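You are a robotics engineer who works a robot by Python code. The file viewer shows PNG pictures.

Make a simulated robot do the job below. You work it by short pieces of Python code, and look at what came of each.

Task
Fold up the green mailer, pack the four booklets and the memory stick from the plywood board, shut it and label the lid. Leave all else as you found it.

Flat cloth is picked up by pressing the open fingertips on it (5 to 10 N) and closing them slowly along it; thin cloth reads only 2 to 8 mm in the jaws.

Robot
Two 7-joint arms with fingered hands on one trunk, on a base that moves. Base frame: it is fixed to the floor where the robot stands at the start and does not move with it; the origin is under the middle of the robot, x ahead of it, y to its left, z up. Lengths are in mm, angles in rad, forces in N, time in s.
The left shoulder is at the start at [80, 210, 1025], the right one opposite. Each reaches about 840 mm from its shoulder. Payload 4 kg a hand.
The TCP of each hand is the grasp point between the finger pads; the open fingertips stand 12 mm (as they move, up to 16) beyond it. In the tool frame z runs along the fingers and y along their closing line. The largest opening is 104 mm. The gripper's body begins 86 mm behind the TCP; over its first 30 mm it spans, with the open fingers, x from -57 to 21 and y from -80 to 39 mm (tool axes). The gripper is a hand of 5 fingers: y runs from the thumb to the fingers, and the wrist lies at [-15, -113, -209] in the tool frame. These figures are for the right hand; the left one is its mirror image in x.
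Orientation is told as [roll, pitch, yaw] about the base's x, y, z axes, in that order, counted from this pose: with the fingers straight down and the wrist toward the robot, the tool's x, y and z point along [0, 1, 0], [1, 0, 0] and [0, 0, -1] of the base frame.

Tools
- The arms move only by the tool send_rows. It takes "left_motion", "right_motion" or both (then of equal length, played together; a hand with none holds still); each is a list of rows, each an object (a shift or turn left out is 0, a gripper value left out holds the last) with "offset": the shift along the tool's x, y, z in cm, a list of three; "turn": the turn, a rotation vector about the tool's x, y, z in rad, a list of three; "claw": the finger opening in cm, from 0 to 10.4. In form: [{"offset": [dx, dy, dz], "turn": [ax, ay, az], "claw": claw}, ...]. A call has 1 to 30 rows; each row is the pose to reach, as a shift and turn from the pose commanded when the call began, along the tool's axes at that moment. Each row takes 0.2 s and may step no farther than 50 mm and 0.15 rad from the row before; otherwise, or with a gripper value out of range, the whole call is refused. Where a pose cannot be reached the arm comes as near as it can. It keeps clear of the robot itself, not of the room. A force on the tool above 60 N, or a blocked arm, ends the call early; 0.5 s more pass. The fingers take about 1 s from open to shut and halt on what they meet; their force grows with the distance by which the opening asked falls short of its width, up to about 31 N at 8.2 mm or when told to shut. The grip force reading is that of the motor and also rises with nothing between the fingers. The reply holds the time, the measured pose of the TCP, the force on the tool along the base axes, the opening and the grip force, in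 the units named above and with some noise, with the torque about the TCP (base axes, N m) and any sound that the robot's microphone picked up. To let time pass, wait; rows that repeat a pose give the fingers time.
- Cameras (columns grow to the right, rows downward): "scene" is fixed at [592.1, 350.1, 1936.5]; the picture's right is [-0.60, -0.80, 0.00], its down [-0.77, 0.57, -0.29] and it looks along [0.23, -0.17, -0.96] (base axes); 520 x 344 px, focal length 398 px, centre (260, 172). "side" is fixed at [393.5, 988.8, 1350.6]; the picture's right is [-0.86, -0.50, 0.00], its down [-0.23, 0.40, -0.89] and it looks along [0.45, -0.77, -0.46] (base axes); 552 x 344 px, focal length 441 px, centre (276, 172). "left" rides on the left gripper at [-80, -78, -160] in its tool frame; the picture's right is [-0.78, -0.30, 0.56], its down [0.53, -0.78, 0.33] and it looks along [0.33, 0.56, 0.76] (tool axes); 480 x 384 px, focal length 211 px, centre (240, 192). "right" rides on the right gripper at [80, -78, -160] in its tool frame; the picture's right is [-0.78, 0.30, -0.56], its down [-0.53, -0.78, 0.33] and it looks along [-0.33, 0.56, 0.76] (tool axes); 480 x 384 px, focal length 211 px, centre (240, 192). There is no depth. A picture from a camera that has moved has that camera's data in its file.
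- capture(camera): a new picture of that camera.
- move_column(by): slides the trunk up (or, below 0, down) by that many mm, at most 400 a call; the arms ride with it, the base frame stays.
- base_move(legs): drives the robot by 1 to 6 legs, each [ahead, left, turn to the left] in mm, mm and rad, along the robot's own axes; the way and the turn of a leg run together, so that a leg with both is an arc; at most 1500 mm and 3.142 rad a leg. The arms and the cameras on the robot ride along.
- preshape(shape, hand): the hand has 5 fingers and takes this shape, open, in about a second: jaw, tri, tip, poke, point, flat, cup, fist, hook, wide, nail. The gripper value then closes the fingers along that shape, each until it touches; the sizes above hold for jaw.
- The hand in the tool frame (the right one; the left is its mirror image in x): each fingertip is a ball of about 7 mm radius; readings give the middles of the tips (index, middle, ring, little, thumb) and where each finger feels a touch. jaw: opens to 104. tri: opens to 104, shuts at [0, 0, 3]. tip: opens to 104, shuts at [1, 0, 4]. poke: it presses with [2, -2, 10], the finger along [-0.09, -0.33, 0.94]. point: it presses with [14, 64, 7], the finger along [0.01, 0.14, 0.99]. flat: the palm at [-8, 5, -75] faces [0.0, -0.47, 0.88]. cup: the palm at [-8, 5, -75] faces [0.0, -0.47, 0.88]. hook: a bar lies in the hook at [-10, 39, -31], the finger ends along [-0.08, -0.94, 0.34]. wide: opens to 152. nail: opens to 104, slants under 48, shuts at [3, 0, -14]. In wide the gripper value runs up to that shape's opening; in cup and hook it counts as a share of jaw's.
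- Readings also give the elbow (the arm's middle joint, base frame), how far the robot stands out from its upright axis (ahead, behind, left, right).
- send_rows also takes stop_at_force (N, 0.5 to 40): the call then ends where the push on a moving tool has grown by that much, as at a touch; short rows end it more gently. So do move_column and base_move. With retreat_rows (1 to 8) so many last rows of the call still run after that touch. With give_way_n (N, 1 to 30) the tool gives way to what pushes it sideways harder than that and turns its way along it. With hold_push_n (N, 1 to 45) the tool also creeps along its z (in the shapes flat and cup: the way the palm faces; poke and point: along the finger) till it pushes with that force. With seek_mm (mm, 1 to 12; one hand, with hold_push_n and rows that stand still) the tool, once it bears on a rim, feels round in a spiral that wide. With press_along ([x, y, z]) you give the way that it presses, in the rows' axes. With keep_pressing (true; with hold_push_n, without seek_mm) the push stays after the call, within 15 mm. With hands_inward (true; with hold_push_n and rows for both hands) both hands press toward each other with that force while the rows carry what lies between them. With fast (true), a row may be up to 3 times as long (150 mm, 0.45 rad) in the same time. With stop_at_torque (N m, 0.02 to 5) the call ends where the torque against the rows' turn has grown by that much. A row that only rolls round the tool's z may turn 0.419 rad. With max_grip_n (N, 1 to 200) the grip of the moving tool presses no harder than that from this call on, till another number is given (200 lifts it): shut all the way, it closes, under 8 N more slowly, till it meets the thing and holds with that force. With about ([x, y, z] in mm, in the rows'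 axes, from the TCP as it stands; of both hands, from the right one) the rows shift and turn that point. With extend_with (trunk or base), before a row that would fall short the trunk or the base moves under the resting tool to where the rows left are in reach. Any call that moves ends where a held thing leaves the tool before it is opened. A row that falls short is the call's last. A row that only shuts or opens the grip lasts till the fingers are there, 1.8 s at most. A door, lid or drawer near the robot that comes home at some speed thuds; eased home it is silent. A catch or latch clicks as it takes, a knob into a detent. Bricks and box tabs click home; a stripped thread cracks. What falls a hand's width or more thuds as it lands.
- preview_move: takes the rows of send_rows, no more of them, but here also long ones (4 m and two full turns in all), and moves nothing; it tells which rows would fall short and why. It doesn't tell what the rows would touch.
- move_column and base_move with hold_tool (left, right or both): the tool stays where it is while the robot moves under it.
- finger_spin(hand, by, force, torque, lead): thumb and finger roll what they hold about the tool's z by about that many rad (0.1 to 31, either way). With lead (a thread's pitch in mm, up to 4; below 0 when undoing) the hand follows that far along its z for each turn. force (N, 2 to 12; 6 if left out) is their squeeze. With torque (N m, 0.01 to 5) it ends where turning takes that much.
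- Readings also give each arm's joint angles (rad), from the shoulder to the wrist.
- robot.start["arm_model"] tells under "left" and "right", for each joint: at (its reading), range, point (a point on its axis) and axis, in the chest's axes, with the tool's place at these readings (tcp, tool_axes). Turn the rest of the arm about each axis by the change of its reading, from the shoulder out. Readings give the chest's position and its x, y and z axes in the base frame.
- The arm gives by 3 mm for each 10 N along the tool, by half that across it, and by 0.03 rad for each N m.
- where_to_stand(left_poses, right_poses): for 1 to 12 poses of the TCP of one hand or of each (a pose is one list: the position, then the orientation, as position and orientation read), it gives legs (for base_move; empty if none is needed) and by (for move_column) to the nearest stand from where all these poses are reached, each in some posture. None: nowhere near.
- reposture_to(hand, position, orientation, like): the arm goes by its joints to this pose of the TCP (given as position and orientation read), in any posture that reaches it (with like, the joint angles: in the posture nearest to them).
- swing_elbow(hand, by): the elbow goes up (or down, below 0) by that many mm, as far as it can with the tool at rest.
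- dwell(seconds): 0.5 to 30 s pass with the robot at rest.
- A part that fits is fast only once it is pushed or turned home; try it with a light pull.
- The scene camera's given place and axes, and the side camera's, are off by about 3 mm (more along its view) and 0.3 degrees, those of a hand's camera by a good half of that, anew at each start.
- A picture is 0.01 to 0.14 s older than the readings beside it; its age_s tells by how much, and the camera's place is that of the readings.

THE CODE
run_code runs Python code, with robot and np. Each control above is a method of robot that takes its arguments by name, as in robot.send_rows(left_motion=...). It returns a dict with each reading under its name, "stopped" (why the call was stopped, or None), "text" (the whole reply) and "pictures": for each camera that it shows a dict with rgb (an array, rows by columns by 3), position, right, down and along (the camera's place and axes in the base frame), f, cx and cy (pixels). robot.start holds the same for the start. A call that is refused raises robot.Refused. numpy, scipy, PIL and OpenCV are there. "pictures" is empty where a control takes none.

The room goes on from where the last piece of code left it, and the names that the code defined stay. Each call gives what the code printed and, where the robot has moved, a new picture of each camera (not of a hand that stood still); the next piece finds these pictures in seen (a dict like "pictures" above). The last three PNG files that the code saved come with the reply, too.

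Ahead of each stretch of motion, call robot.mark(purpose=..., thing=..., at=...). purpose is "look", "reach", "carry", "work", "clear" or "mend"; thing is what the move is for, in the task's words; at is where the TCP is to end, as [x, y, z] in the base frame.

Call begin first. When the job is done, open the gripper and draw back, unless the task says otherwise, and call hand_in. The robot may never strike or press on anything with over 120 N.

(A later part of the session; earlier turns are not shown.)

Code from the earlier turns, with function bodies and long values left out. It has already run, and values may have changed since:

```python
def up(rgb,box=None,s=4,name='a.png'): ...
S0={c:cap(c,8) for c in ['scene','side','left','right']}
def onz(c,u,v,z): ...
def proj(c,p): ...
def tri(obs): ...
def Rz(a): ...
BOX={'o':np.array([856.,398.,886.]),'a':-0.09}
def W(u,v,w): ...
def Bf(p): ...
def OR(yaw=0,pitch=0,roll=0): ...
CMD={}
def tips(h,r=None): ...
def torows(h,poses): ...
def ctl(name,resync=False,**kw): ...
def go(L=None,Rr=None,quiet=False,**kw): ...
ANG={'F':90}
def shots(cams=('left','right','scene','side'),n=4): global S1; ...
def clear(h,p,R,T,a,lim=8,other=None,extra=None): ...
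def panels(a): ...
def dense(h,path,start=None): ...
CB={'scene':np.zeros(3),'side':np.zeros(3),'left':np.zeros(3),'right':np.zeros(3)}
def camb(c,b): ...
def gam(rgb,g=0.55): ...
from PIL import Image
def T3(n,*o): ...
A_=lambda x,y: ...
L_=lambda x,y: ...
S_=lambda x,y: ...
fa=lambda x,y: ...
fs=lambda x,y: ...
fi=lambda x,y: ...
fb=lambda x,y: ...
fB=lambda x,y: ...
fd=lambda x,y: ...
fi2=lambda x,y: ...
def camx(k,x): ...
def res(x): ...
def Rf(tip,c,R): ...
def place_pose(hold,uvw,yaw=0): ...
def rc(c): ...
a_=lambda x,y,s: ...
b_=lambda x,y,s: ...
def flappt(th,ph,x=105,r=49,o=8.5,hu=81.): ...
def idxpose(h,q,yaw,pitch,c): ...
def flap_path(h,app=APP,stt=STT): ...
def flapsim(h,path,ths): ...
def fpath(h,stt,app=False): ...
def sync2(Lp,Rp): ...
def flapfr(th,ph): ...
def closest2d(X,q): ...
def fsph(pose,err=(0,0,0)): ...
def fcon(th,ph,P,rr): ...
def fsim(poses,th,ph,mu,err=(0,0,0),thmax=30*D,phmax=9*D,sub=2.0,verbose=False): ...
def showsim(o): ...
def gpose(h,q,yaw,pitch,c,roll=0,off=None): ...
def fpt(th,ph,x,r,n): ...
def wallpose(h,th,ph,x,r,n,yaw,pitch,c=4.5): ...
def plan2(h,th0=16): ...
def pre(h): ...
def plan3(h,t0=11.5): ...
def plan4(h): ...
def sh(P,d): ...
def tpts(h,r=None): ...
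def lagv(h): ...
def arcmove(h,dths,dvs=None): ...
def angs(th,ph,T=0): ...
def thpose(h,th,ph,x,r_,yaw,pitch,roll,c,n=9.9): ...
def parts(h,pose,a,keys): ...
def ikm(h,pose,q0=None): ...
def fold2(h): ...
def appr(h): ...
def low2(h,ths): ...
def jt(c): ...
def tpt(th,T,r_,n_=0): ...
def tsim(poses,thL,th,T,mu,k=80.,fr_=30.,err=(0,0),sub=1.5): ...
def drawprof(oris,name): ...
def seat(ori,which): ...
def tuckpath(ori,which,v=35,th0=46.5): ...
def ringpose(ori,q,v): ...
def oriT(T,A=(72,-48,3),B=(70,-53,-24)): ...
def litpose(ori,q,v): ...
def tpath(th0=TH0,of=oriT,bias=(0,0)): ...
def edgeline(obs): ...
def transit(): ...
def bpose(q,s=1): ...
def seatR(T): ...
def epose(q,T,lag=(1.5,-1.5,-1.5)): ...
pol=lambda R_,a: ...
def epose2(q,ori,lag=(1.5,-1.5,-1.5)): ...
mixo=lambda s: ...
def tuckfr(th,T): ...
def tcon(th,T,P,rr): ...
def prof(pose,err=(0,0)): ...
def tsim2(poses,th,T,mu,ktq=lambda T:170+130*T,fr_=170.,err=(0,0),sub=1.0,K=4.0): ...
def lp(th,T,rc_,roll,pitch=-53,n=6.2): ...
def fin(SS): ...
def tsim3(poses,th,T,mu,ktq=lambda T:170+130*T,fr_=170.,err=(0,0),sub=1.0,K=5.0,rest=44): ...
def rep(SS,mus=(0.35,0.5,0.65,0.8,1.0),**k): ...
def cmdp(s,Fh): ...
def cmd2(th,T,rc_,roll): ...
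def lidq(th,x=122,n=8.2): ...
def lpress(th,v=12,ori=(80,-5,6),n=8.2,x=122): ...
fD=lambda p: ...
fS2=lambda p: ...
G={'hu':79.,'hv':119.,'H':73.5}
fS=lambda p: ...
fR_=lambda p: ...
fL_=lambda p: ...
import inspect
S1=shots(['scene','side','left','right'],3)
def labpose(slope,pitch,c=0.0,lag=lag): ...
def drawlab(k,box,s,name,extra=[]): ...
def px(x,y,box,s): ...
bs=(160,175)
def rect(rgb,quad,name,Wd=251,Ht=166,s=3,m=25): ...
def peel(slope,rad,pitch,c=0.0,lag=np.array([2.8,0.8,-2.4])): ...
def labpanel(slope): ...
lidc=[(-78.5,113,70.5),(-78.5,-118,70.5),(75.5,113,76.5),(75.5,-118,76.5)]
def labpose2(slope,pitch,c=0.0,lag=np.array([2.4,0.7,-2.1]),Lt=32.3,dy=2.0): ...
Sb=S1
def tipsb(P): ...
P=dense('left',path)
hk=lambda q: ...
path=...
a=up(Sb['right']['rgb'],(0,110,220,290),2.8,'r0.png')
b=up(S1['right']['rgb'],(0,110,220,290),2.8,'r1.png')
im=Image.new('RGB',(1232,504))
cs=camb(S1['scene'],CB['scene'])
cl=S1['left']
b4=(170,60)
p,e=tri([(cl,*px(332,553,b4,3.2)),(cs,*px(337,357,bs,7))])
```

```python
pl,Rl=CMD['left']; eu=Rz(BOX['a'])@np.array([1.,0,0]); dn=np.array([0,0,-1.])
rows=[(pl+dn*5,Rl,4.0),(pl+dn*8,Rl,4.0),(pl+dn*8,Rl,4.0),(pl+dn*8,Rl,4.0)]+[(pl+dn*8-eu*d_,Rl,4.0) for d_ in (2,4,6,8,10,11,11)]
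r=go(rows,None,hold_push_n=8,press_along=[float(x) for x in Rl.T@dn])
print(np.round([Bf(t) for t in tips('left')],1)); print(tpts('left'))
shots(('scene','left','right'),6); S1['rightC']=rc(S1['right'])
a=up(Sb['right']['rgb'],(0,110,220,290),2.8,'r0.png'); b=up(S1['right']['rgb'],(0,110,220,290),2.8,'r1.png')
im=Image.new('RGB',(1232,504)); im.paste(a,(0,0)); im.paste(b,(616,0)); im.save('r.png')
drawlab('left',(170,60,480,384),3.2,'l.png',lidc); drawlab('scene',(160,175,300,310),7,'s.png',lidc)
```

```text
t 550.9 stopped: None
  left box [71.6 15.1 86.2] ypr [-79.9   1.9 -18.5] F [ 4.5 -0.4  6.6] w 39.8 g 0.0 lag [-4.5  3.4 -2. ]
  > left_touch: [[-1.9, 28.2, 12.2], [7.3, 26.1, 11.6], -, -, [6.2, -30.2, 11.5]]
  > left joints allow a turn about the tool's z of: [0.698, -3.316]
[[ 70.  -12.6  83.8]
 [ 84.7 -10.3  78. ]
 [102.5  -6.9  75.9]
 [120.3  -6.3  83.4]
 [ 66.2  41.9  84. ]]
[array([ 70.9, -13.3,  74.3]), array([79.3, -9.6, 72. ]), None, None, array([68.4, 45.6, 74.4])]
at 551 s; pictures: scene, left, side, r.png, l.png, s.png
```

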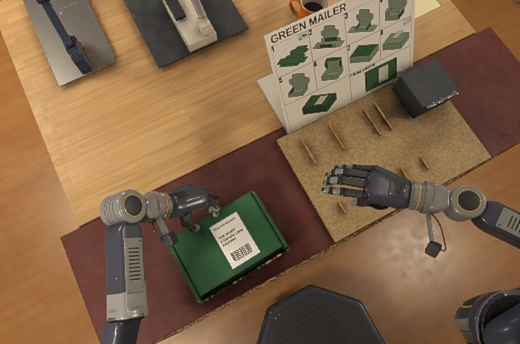

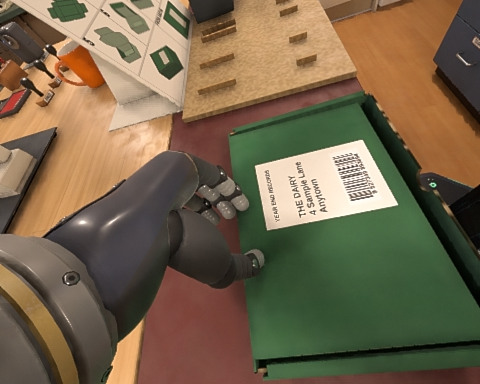

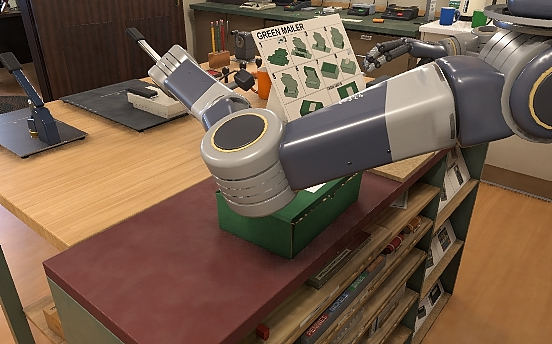

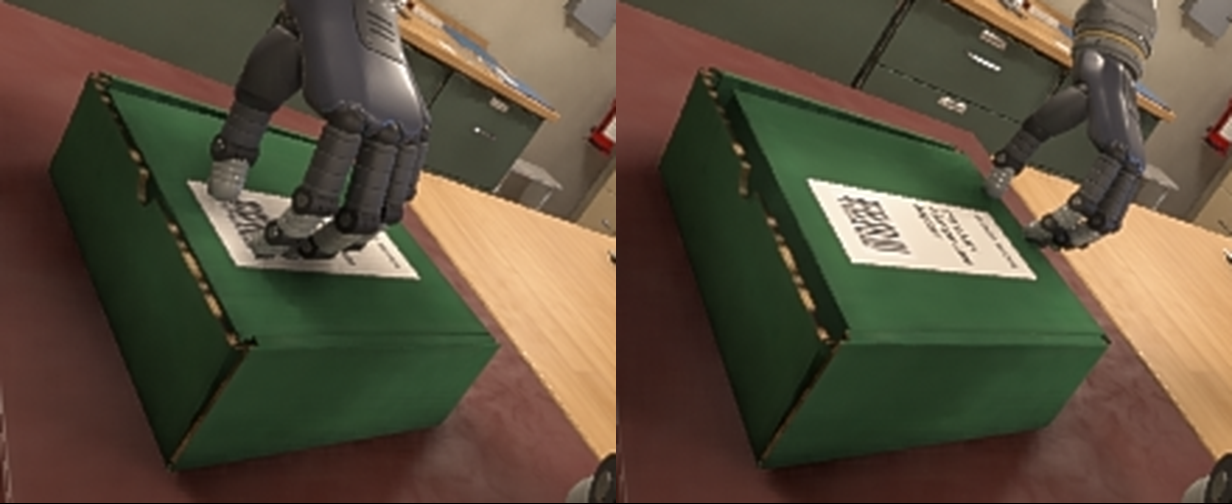

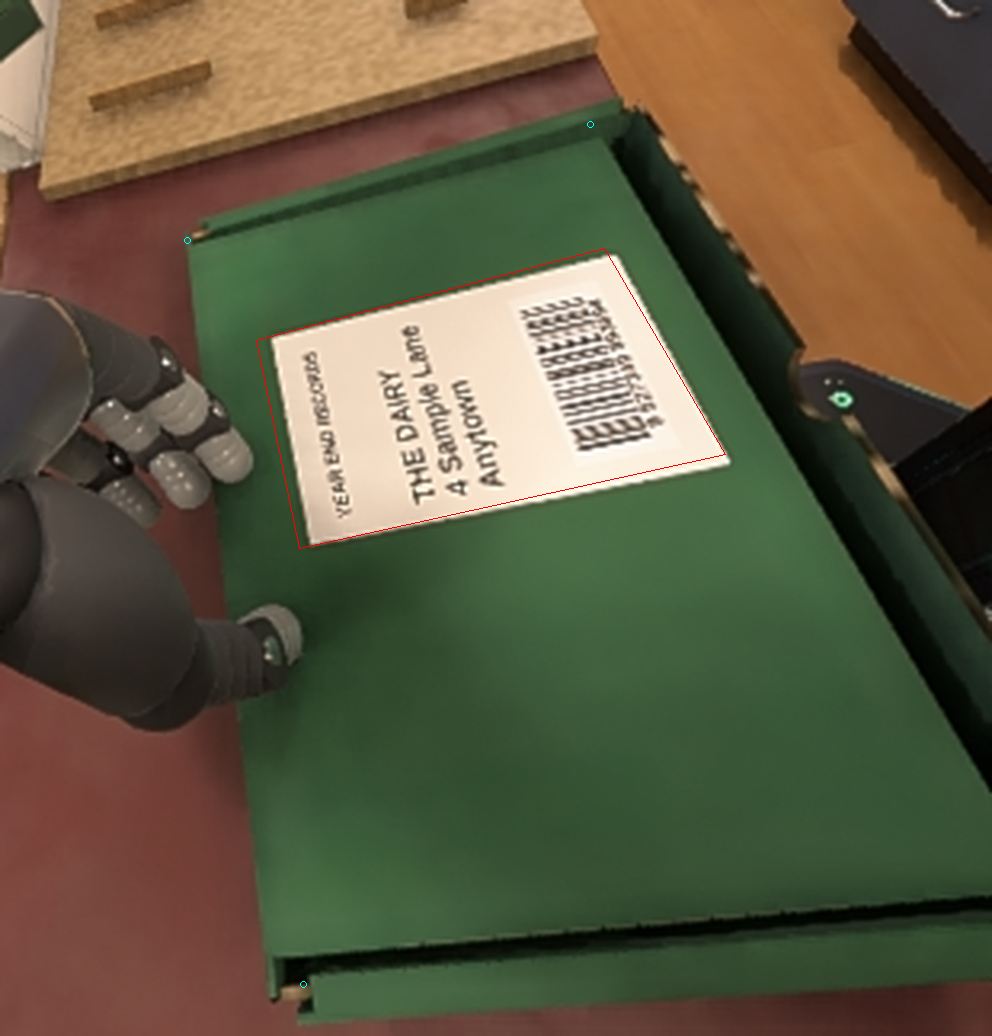

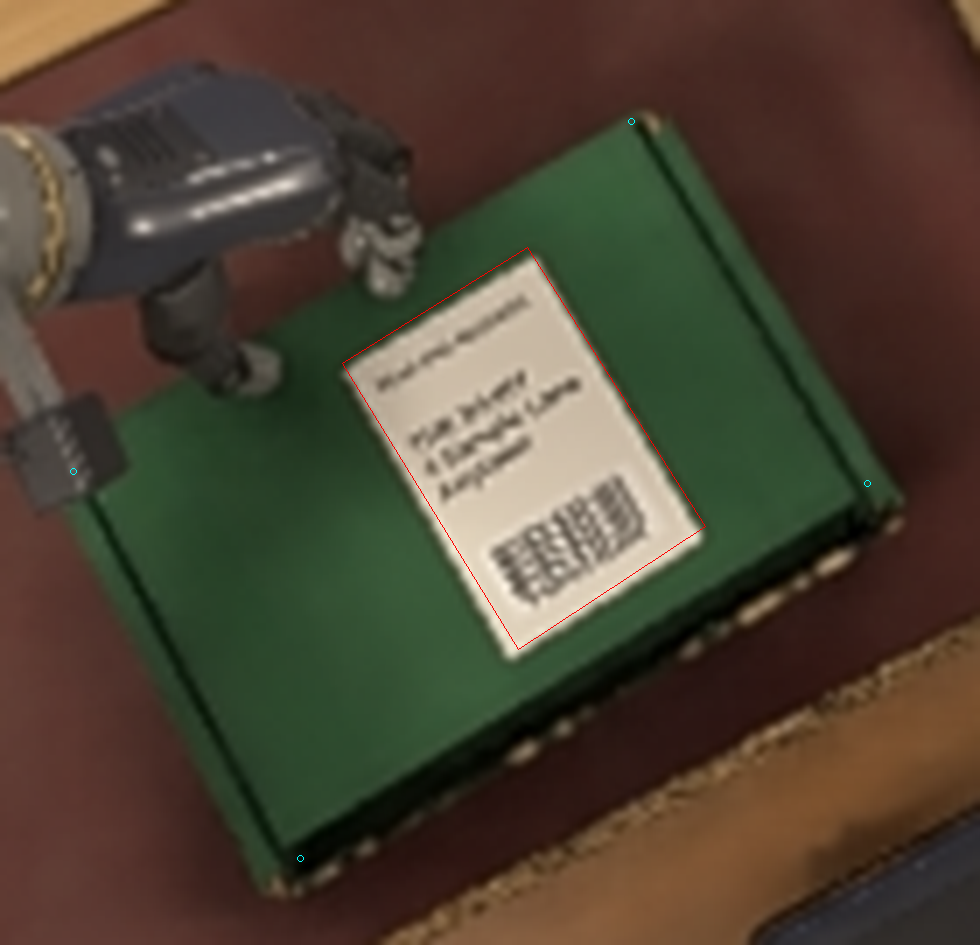

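```python
print(G)
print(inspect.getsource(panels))
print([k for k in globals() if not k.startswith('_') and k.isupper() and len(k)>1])
shots(('left','right','side'),12)
up(gam(S1['left']['rgb'],0.45),(330,80,480,340),4,'l.png'); up(gam(S1['right']['rgb'],0.5),(5,120,195,290),5.5,'r.png'); up(gam(S1['side']['rgb'],0.7),(205,160,375,270),6,'d.png')
```

```text
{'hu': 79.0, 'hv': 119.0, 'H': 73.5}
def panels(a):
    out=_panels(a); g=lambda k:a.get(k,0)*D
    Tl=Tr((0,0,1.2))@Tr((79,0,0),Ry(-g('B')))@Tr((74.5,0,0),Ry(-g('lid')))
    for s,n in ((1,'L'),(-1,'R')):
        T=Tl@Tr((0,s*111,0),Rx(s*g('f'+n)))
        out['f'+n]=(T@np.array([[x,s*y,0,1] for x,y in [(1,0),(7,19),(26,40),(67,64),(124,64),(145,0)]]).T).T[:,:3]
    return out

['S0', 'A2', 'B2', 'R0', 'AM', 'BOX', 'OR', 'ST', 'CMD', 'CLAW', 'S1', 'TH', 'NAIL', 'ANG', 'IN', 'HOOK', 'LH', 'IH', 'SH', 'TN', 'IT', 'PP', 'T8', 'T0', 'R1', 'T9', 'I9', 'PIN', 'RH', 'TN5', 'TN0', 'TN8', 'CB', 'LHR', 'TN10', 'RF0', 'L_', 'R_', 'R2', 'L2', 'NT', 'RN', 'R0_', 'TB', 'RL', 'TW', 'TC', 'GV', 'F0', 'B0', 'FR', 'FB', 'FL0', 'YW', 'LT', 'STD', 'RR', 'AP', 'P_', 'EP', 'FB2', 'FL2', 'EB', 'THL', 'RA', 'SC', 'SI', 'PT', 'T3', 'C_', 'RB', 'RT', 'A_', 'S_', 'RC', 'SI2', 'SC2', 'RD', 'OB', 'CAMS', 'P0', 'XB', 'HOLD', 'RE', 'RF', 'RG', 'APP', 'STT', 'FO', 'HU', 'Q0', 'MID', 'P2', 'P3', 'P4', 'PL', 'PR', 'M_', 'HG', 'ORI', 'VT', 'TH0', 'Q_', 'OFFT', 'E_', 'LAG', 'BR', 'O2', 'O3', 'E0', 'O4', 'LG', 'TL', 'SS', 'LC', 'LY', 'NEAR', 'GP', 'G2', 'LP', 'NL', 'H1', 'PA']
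at 551 s; pictures: l.png, r.png, d.png
```

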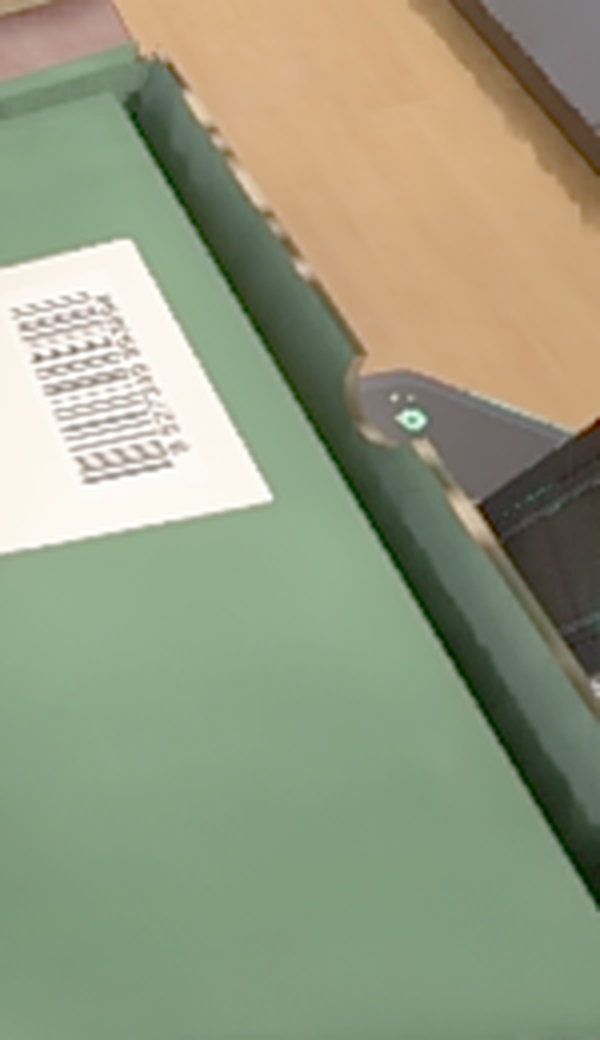

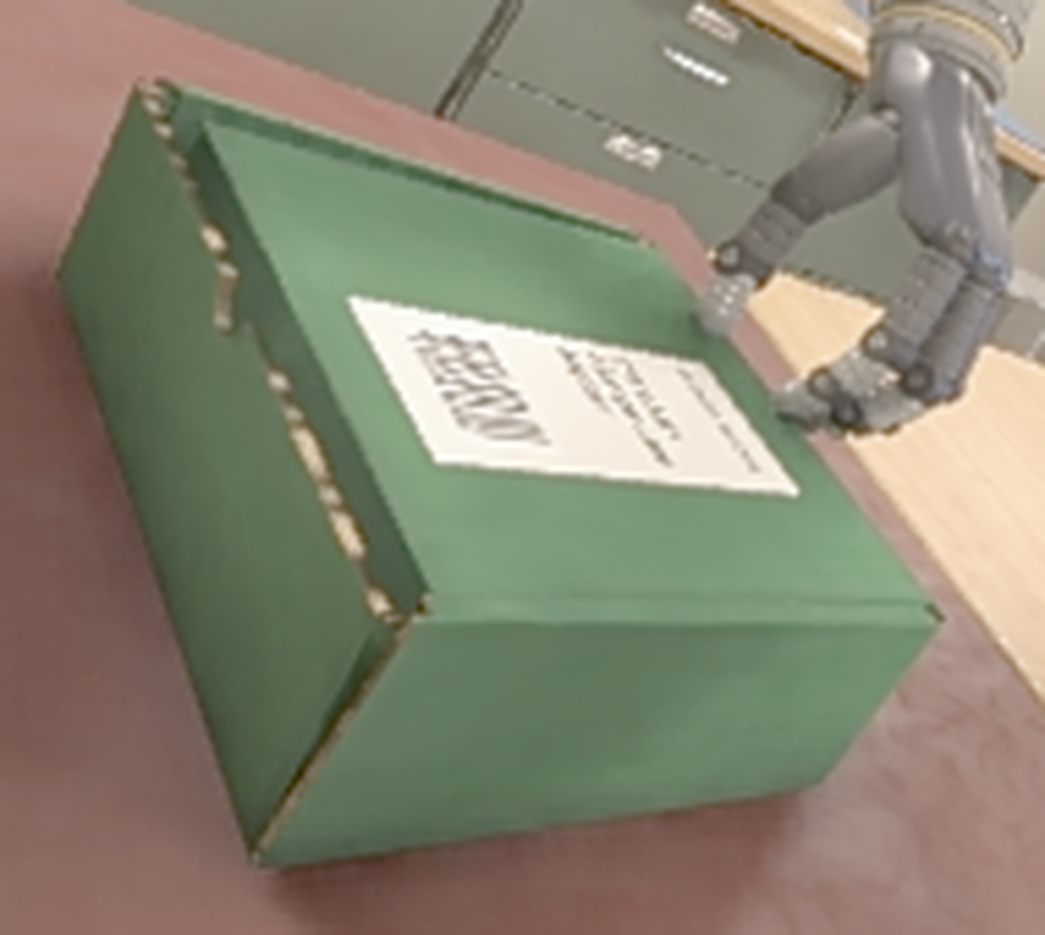

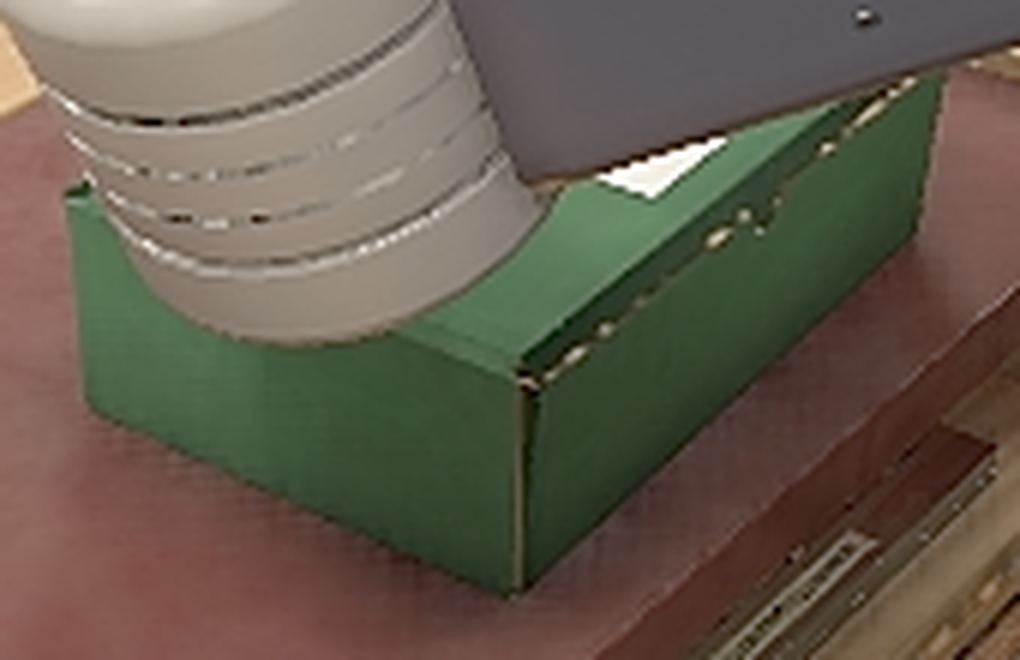

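```python
pl,Rl=CMD['left']; Sc=S1; shots(('scene',),4); Sc['scene']=S1['scene']
robot.mark(purpose='mend',thing='lid',at=[round(float(x)) for x in pl-eu*8])
rows=[(pl,Rl,4.0)]*3+[(pl-eu*d_,Rl,4.0) for d_ in (1.5,3,4.5,6,7.5,8.5,8.5)]
r=go(rows,None,hold_push_n=22,press_along=[float(x) for x in Rl.T@dn])
print(np.round([Bf(t) for t in tips('left')],1)); print(tpts('left'))
shots(('scene','left','right'),6); S1['rightC']=rc(S1['right'])
a=up(Sc['right']['rgb'],(0,110,220,290),2.8,'r0.png'); b=up(S1['right']['rgb'],(0,110,220,290),2.8,'r1.png')
im=Image.new('RGB',(1232,504)); im.paste(a,(0,0)); im.paste(b,(616,0)); im.save('r.png')
drawlab('left',(170,60,480,384),3.2,'l.png',lidc); drawlab('scene',(160,175,300,310),7,'s.png',lidc)
```

```text
t 553.4 stopped: None
  left box [63.9 12.8 85.2] ypr [-79.9   1.9 -18.4] F [ 5.6  0.4 19.7] w 41.0 g 0.1 lag [-5.3  5.7 -5.9]
  > left_touch: [[-2.1, 27.7, 10.8], [7.3, 26.0, 11.8], -, -, [4.9, -30.2, 10.8]]
  > left joints allow a turn about the tool's z of: [0.873, -3.316]
[[ 62.2 -15.   82.8]
 [ 77.  -12.6  77.1]
 [ 94.7  -9.2  75. ]
 [112.5  -8.6  82.5]
 [ 58.5  39.5  82.9]]
[array([ 63.4, -15.1,  74.7]), array([ 71.5, -11.8,  70.8]), None, None, array([59.7, 43.1, 74.4])]
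at 553 s; pictures: scene, left, side, r.png, l.png, s.png
```

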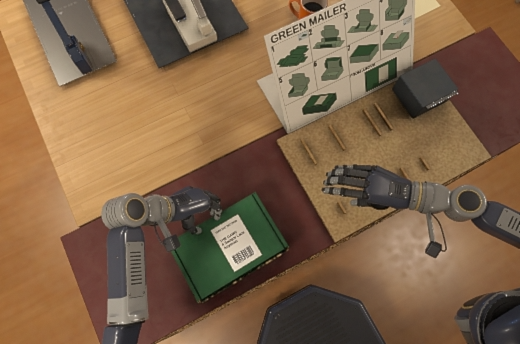

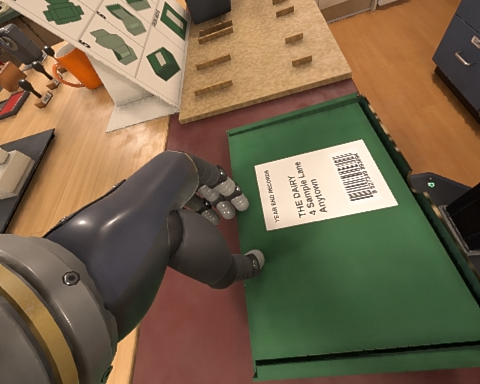

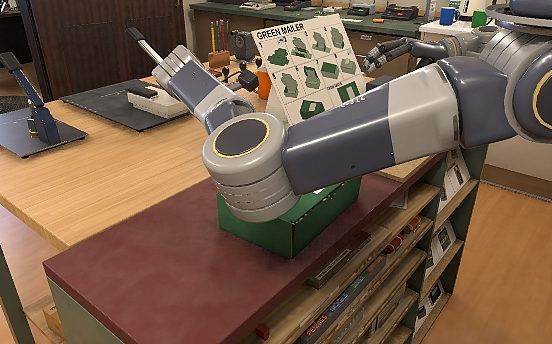

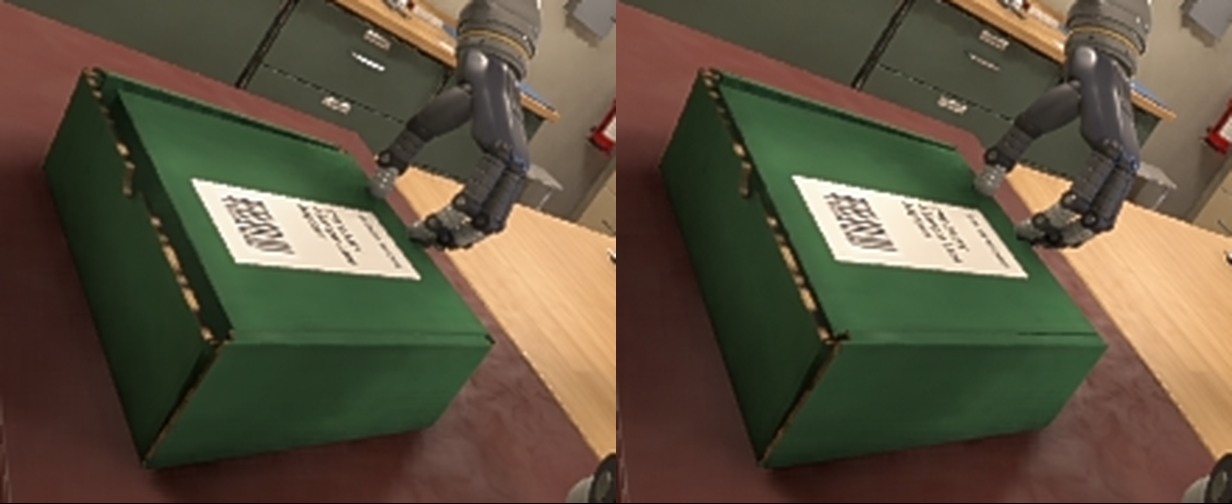

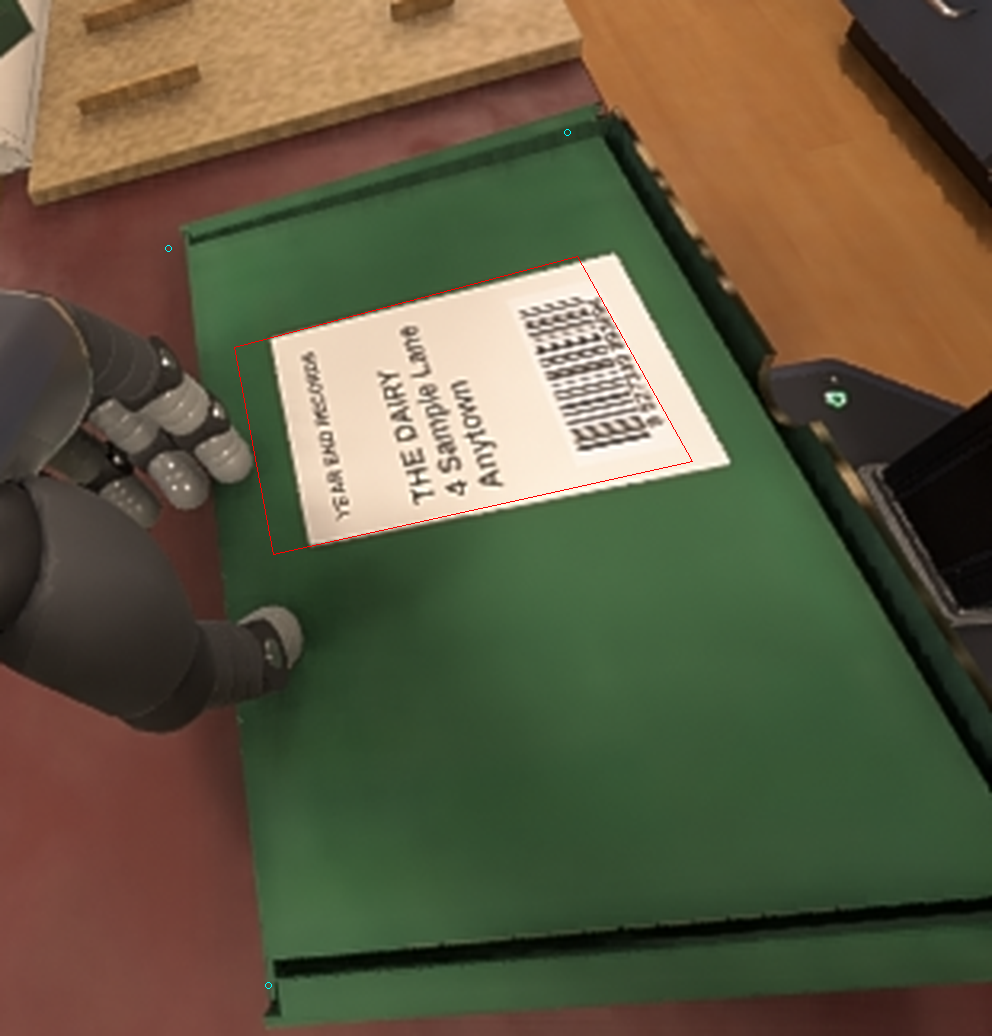

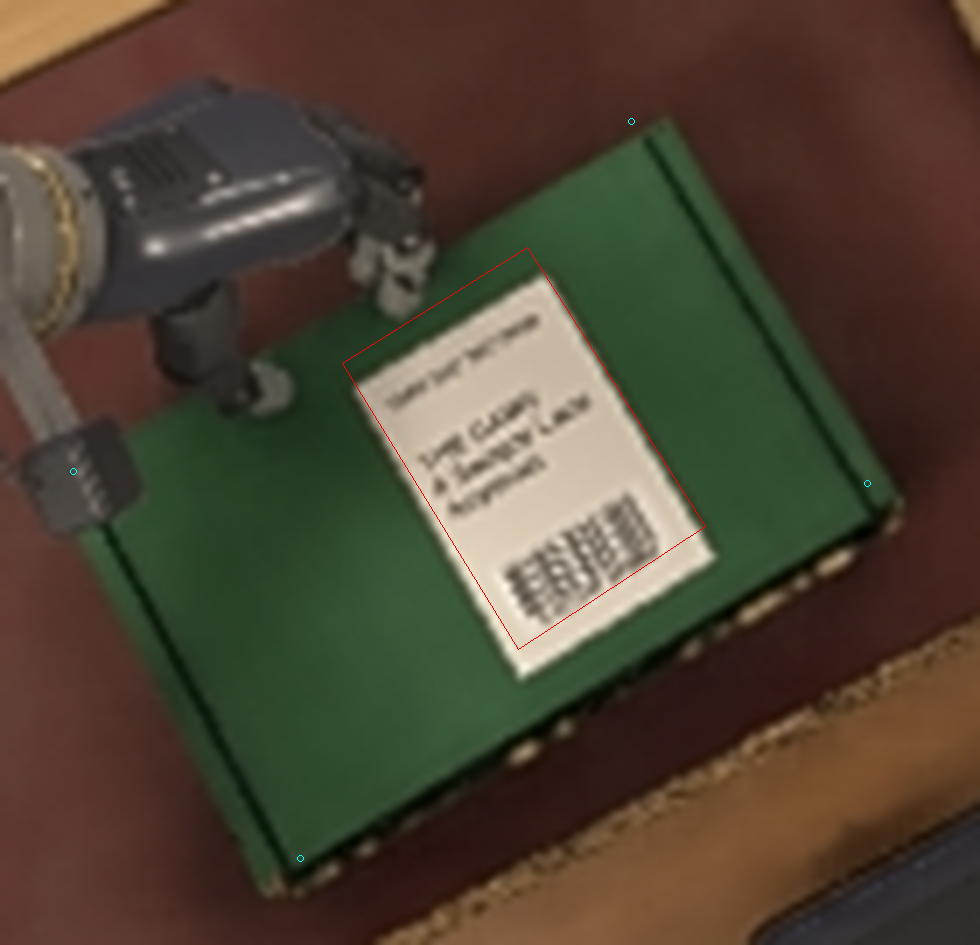

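```python
pl,Rl=CMD['left']; pend=W(-10,230,230)
P=dense('left',[(pl+[0,0,8]+eu*1.5,Rl,4.4),(pl+[0,0,24]+eu*3,Rl,5.0),(W(55,55,145),OR(-76,-1,-14),6.2),(pend,OR(-62,-10,0),9.0)])
t=robot.preview_move(left_motion=torows('left',P))['text']; print(len(P),t.split('\n')[0])
print([clear('left',a[0],a[1],jt(a[2]),ANG,lim=8) for a in P])
if 'every row is in reach' in t:
    robot.mark(purpose='clear',thing='mailer',at=[round(float(x)) for x in pend])
    r=go(P,None)
    shots(('scene','left','right','side'),8); S1['rightC']=rc(S1['right'])
    up(S1['right']['rgb'],(0,110,220,290),4.5,'r.png'); up(S1['left']['rgb'],None,2.2,'l.png'); up(S1['scene']['rgb'],(160,175,300,310),7,'s.png')
```

```text
9 every row is in reach
[{'mid3/lid': -5, 'mid3/B': -2, 'th3/lid': 1, 'idx3/lid': 2, 'ring3/B': 4, 'ring3/lid': 4}, {}, {}, {}, {}, {}, {}, {}, {}]
t 556.3 stopped: None
  left box [ -9.6 227.7 227.2] ypr [-62.2  -9.9  -0.1] F [-0.3  0.7  0. ] w 93.4 g 0.1 lag [-0.4  2.3  2.8]
  > left joints allow a turn about the tool's z of: [1.222, -2.443]
at 556 s; pictures: scene, left, side, r.png, l.png, s.png
```

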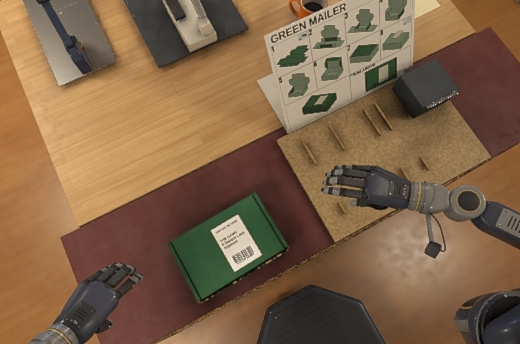

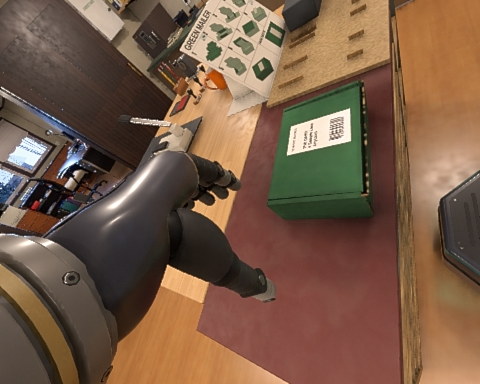

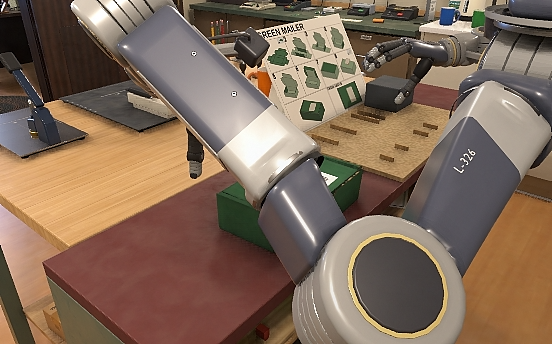

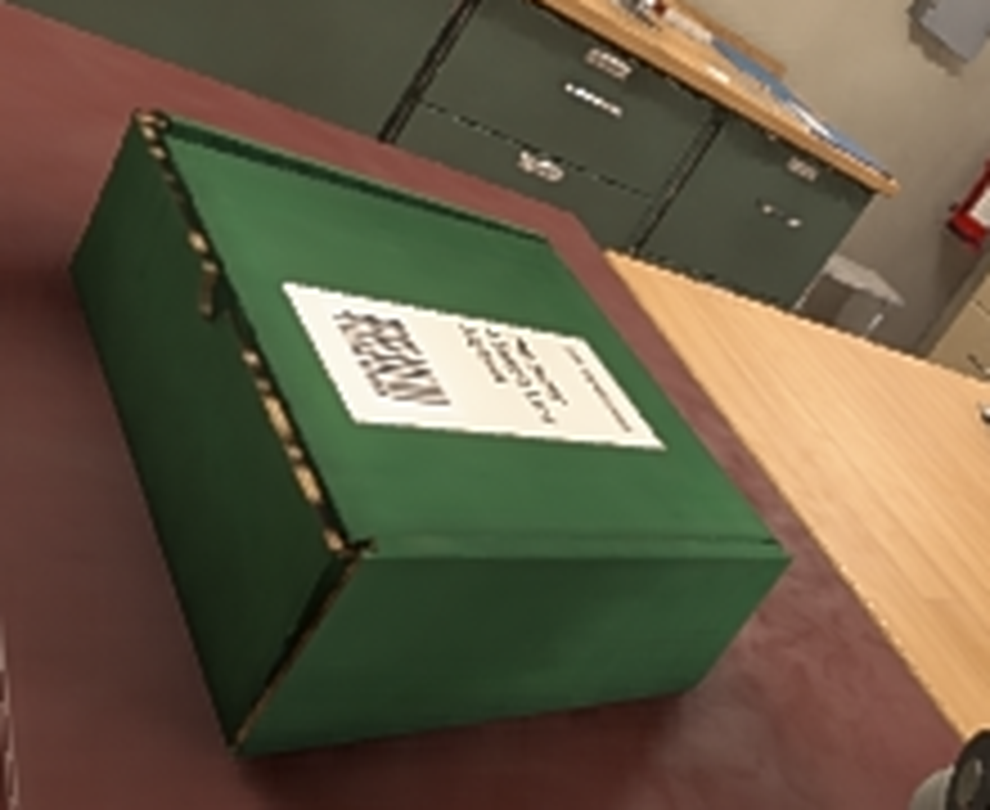

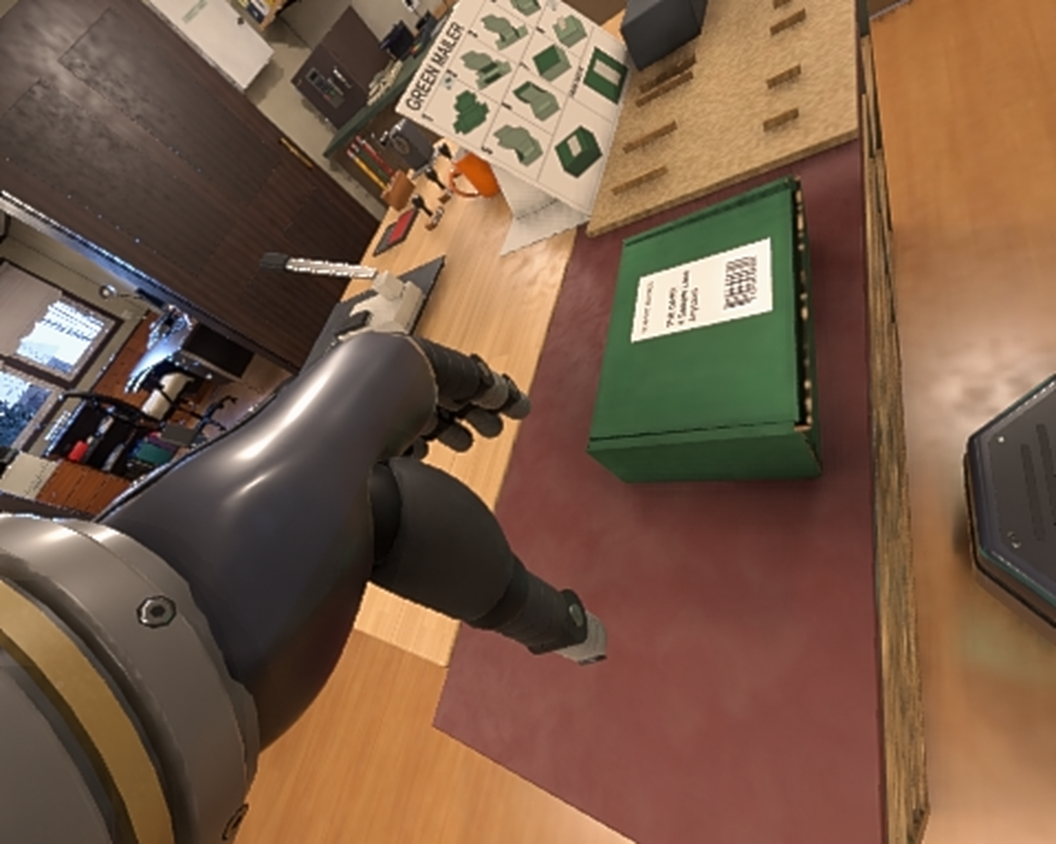

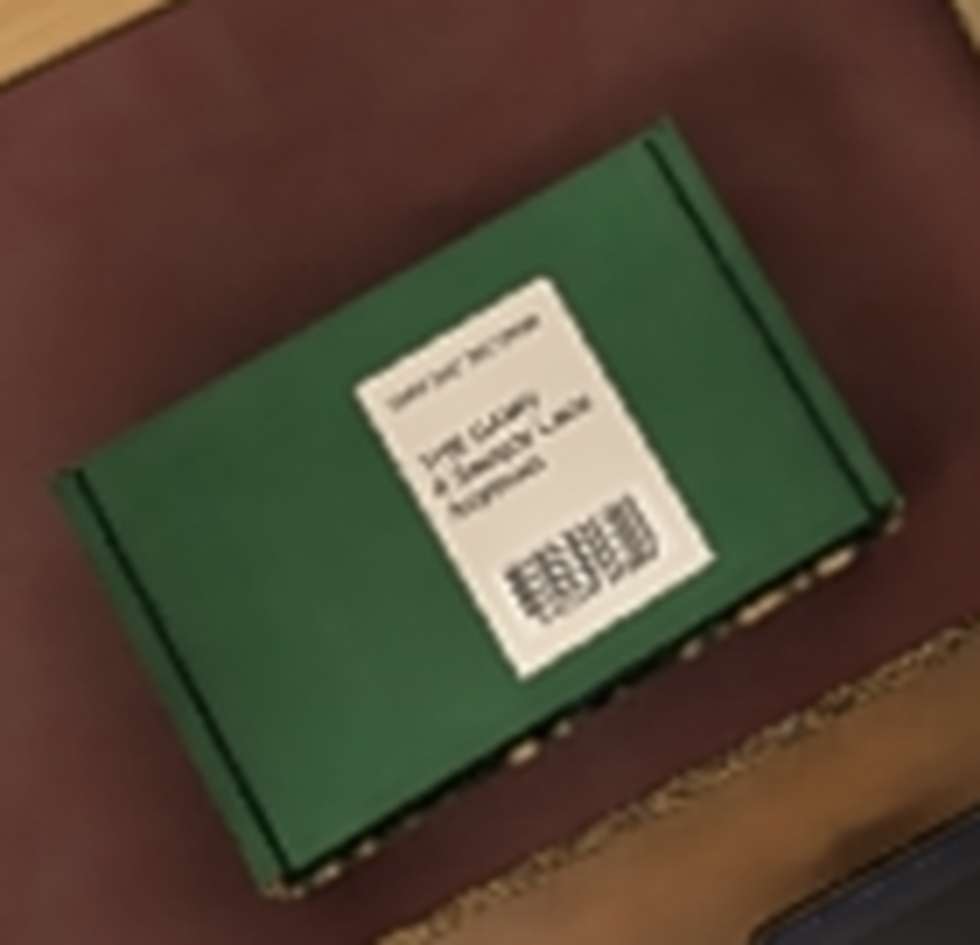

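```python
Sd=S1
r=ctl('dwell',False,seconds=5)
shots(('scene','left','right','side'),8)
d=np.abs(np.asarray(S1['scene']['rgb'],float)-np.asarray(Sd['scene']['rgb'],float)).mean(2)[175:310,160:300]; print('change at mailer',d.mean().round(2),d.max().round(1))
cs=camb(S1['scene'],CB['scene'])
lid=[Bf(onz(cs,*px(*q,bs,7),881+w)) for q,w in [((80,472),76),((644,137),76),((874,513),70.5),((297,873),70.5)]]
lab=[Bf(onz(cs,*px(*q,bs,7),881+w)) for q,w in [((354,386),75.5),((546,274),75.5),((715,557),71.5),((523,681),71.5)]]
print(np.round(lid,1)); print(np.round(lab,1)); print('label - lid centre',np.round(np.mean(lab,0)-np.mean(lid,0),1))
a=up(S0['scene']['rgb'],None,1.9,'a.png'); b=up(S1['scene']['rgb'],None,1.9,'b.png')
im=Image.new('RGB',(a.width,a.height*2)); im.paste(a,(0,0)); im.paste(b,(0,a.height)); im.save('c.png')
a=up(S0['side']['rgb'],None,1.8,'a.png'); b=up(S1['side']['rgb'],None,1.8,'a.png')
im=Image.new('RGB',(a.width,a.height*2)); im.paste(a,(0,0)); im.paste(b,(0,a.height)); im.save('d.png')
up(S1['right']['rgb'],(0,110,220,290),4.5,'r.png')
```

```text
t 561.3 stopped: None
  left box [ -9.2 227.8 227.2] ypr [-62.2  -9.9  -0.1] F [-0.1 -0.6 -0.7] w 93.0 g 0.1 lag [-0.8  2.2  2.8]
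  right box [ -70. -263.  205.] ypr [ 45.  -45.   -0.3] F [-0.3 -0.6  1.4] w 92.3 g 0.0 lag [-0.  3. -5.]
  > left_mean force: [-0.04, -0.03, -0.02]
  > right_mean force: [0.04, -0.19, 0.07]
change at mailer 0.68 29.3
[[  74.2  111.4   76. ]
 [  68.2 -118.8   76. ]
 [ -88.2 -114.    70.5]
 [ -81.8  116.4   70.5]]
[[ 48.   15.6  75.5]
 [ 45.1 -62.4  75.5]
 [-70.7 -59.   71.5]
 [-69.9  19.2  71.5]]
label - lid centre [ -5.  -20.4   0.2]
at 561 s; pictures: scene, side, a.png, d.png, r.png
```

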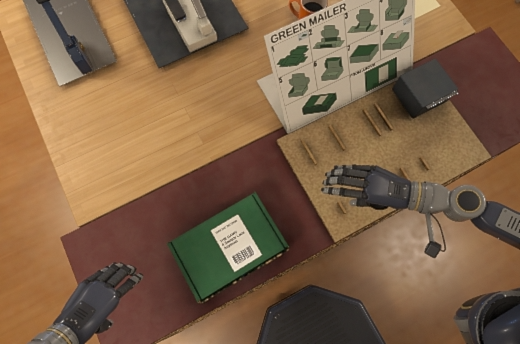

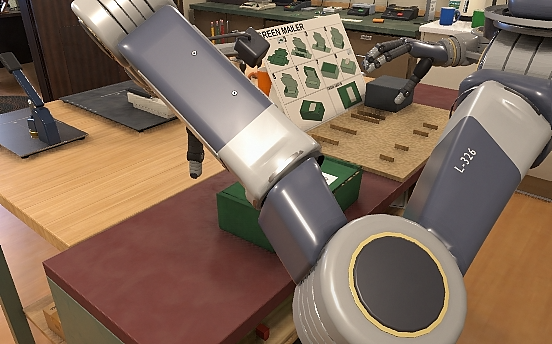

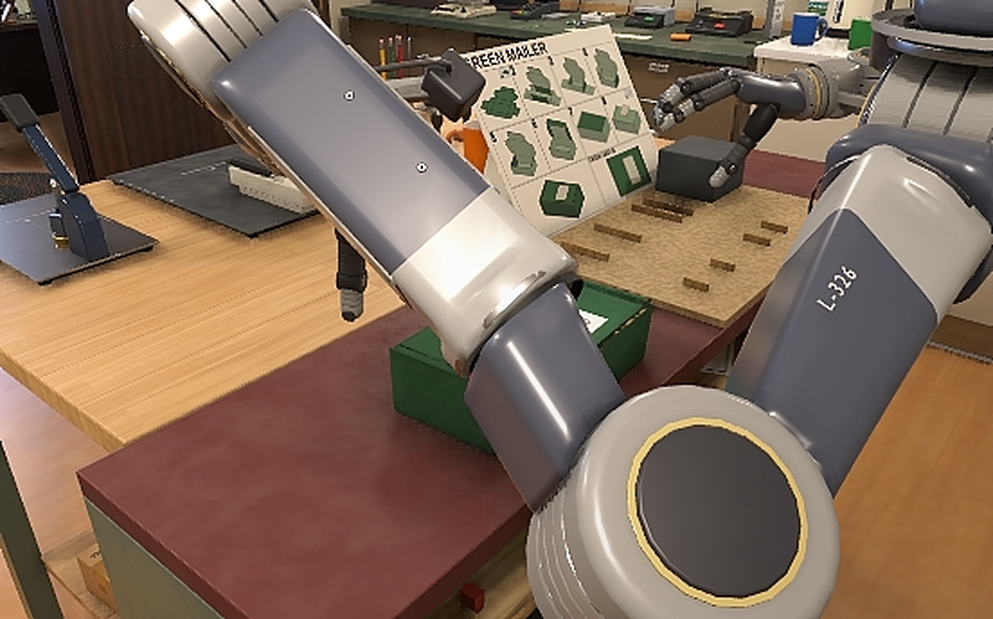

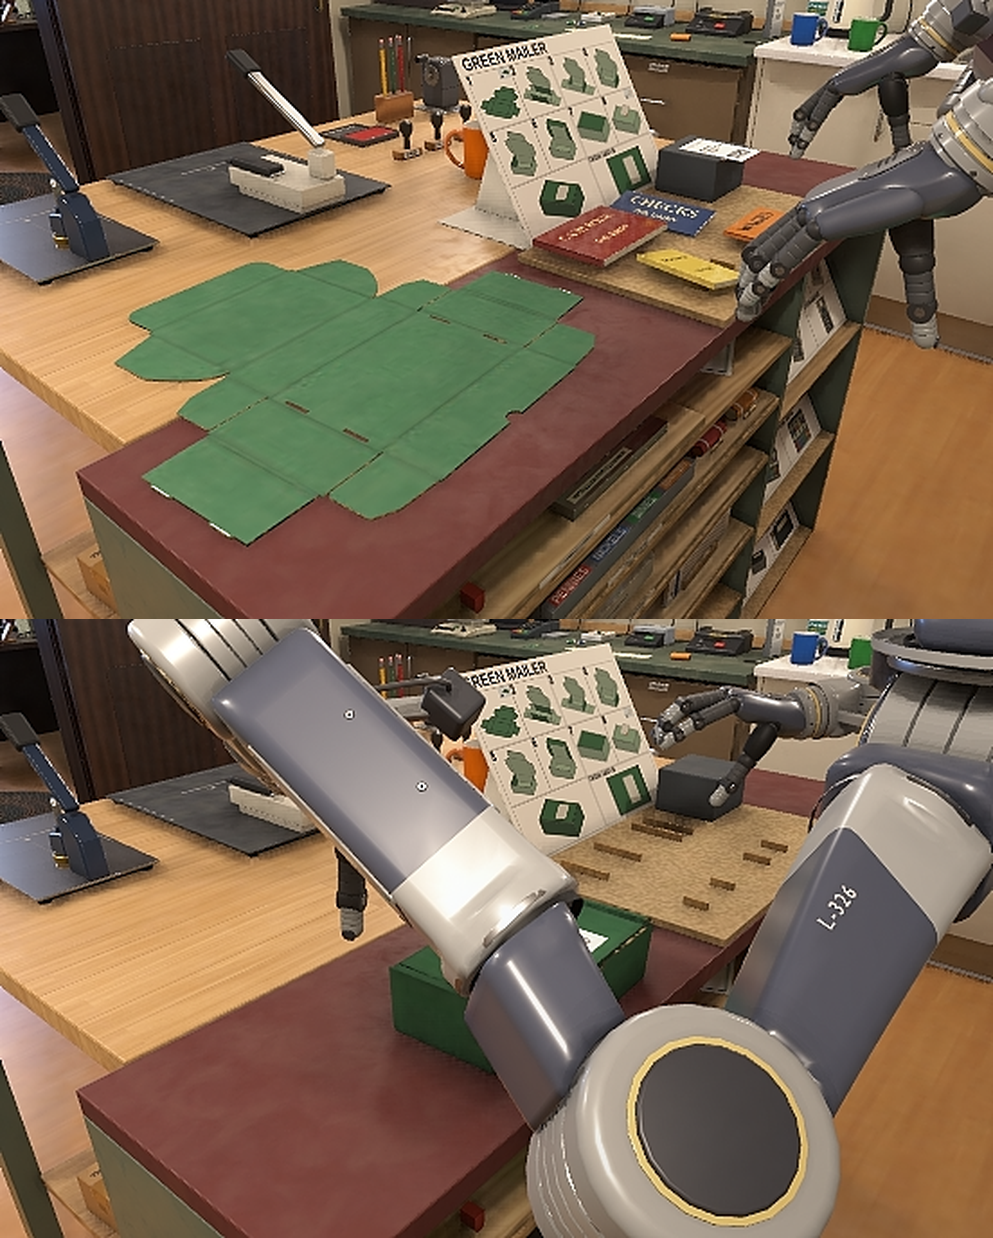

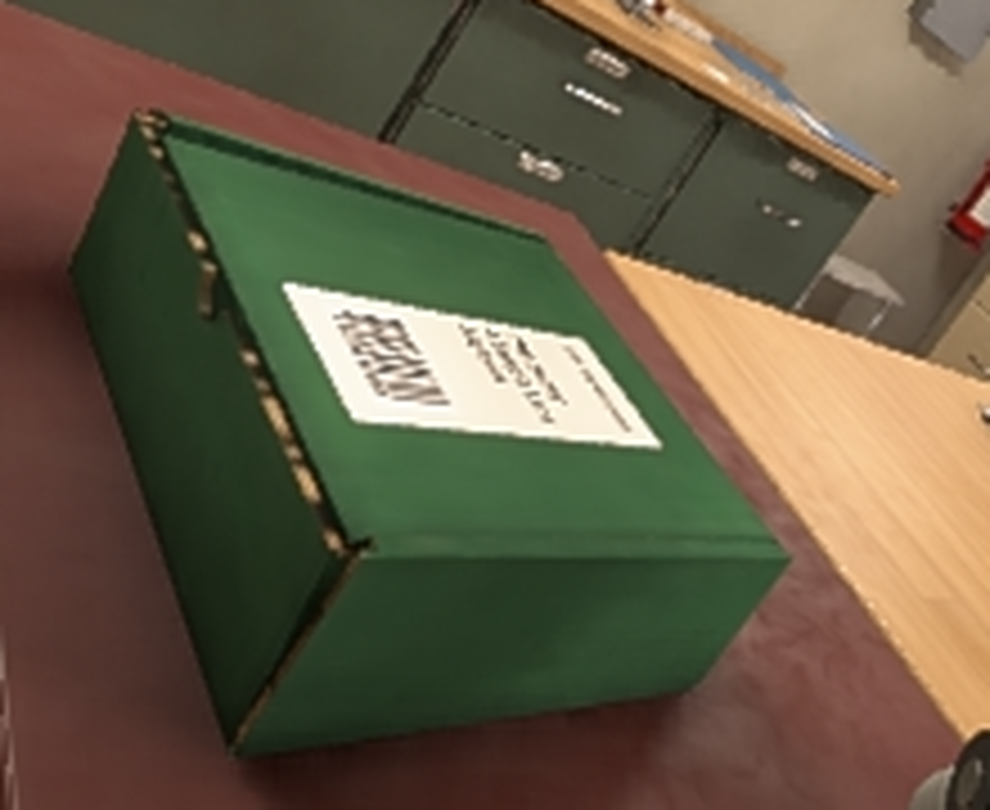

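```python
a=up(S0['scene']['rgb'],None,1.9,'a.png'); b=up(S1['scene']['rgb'],None,1.9,'a.png')
im=Image.new('RGB',(a.width,a.height*2)); im.paste(a,(0,0)); im.paste(b,(0,a.height)); im.save('c.png')
```

```text
at 561 s; pictures: a.png, c.png
```

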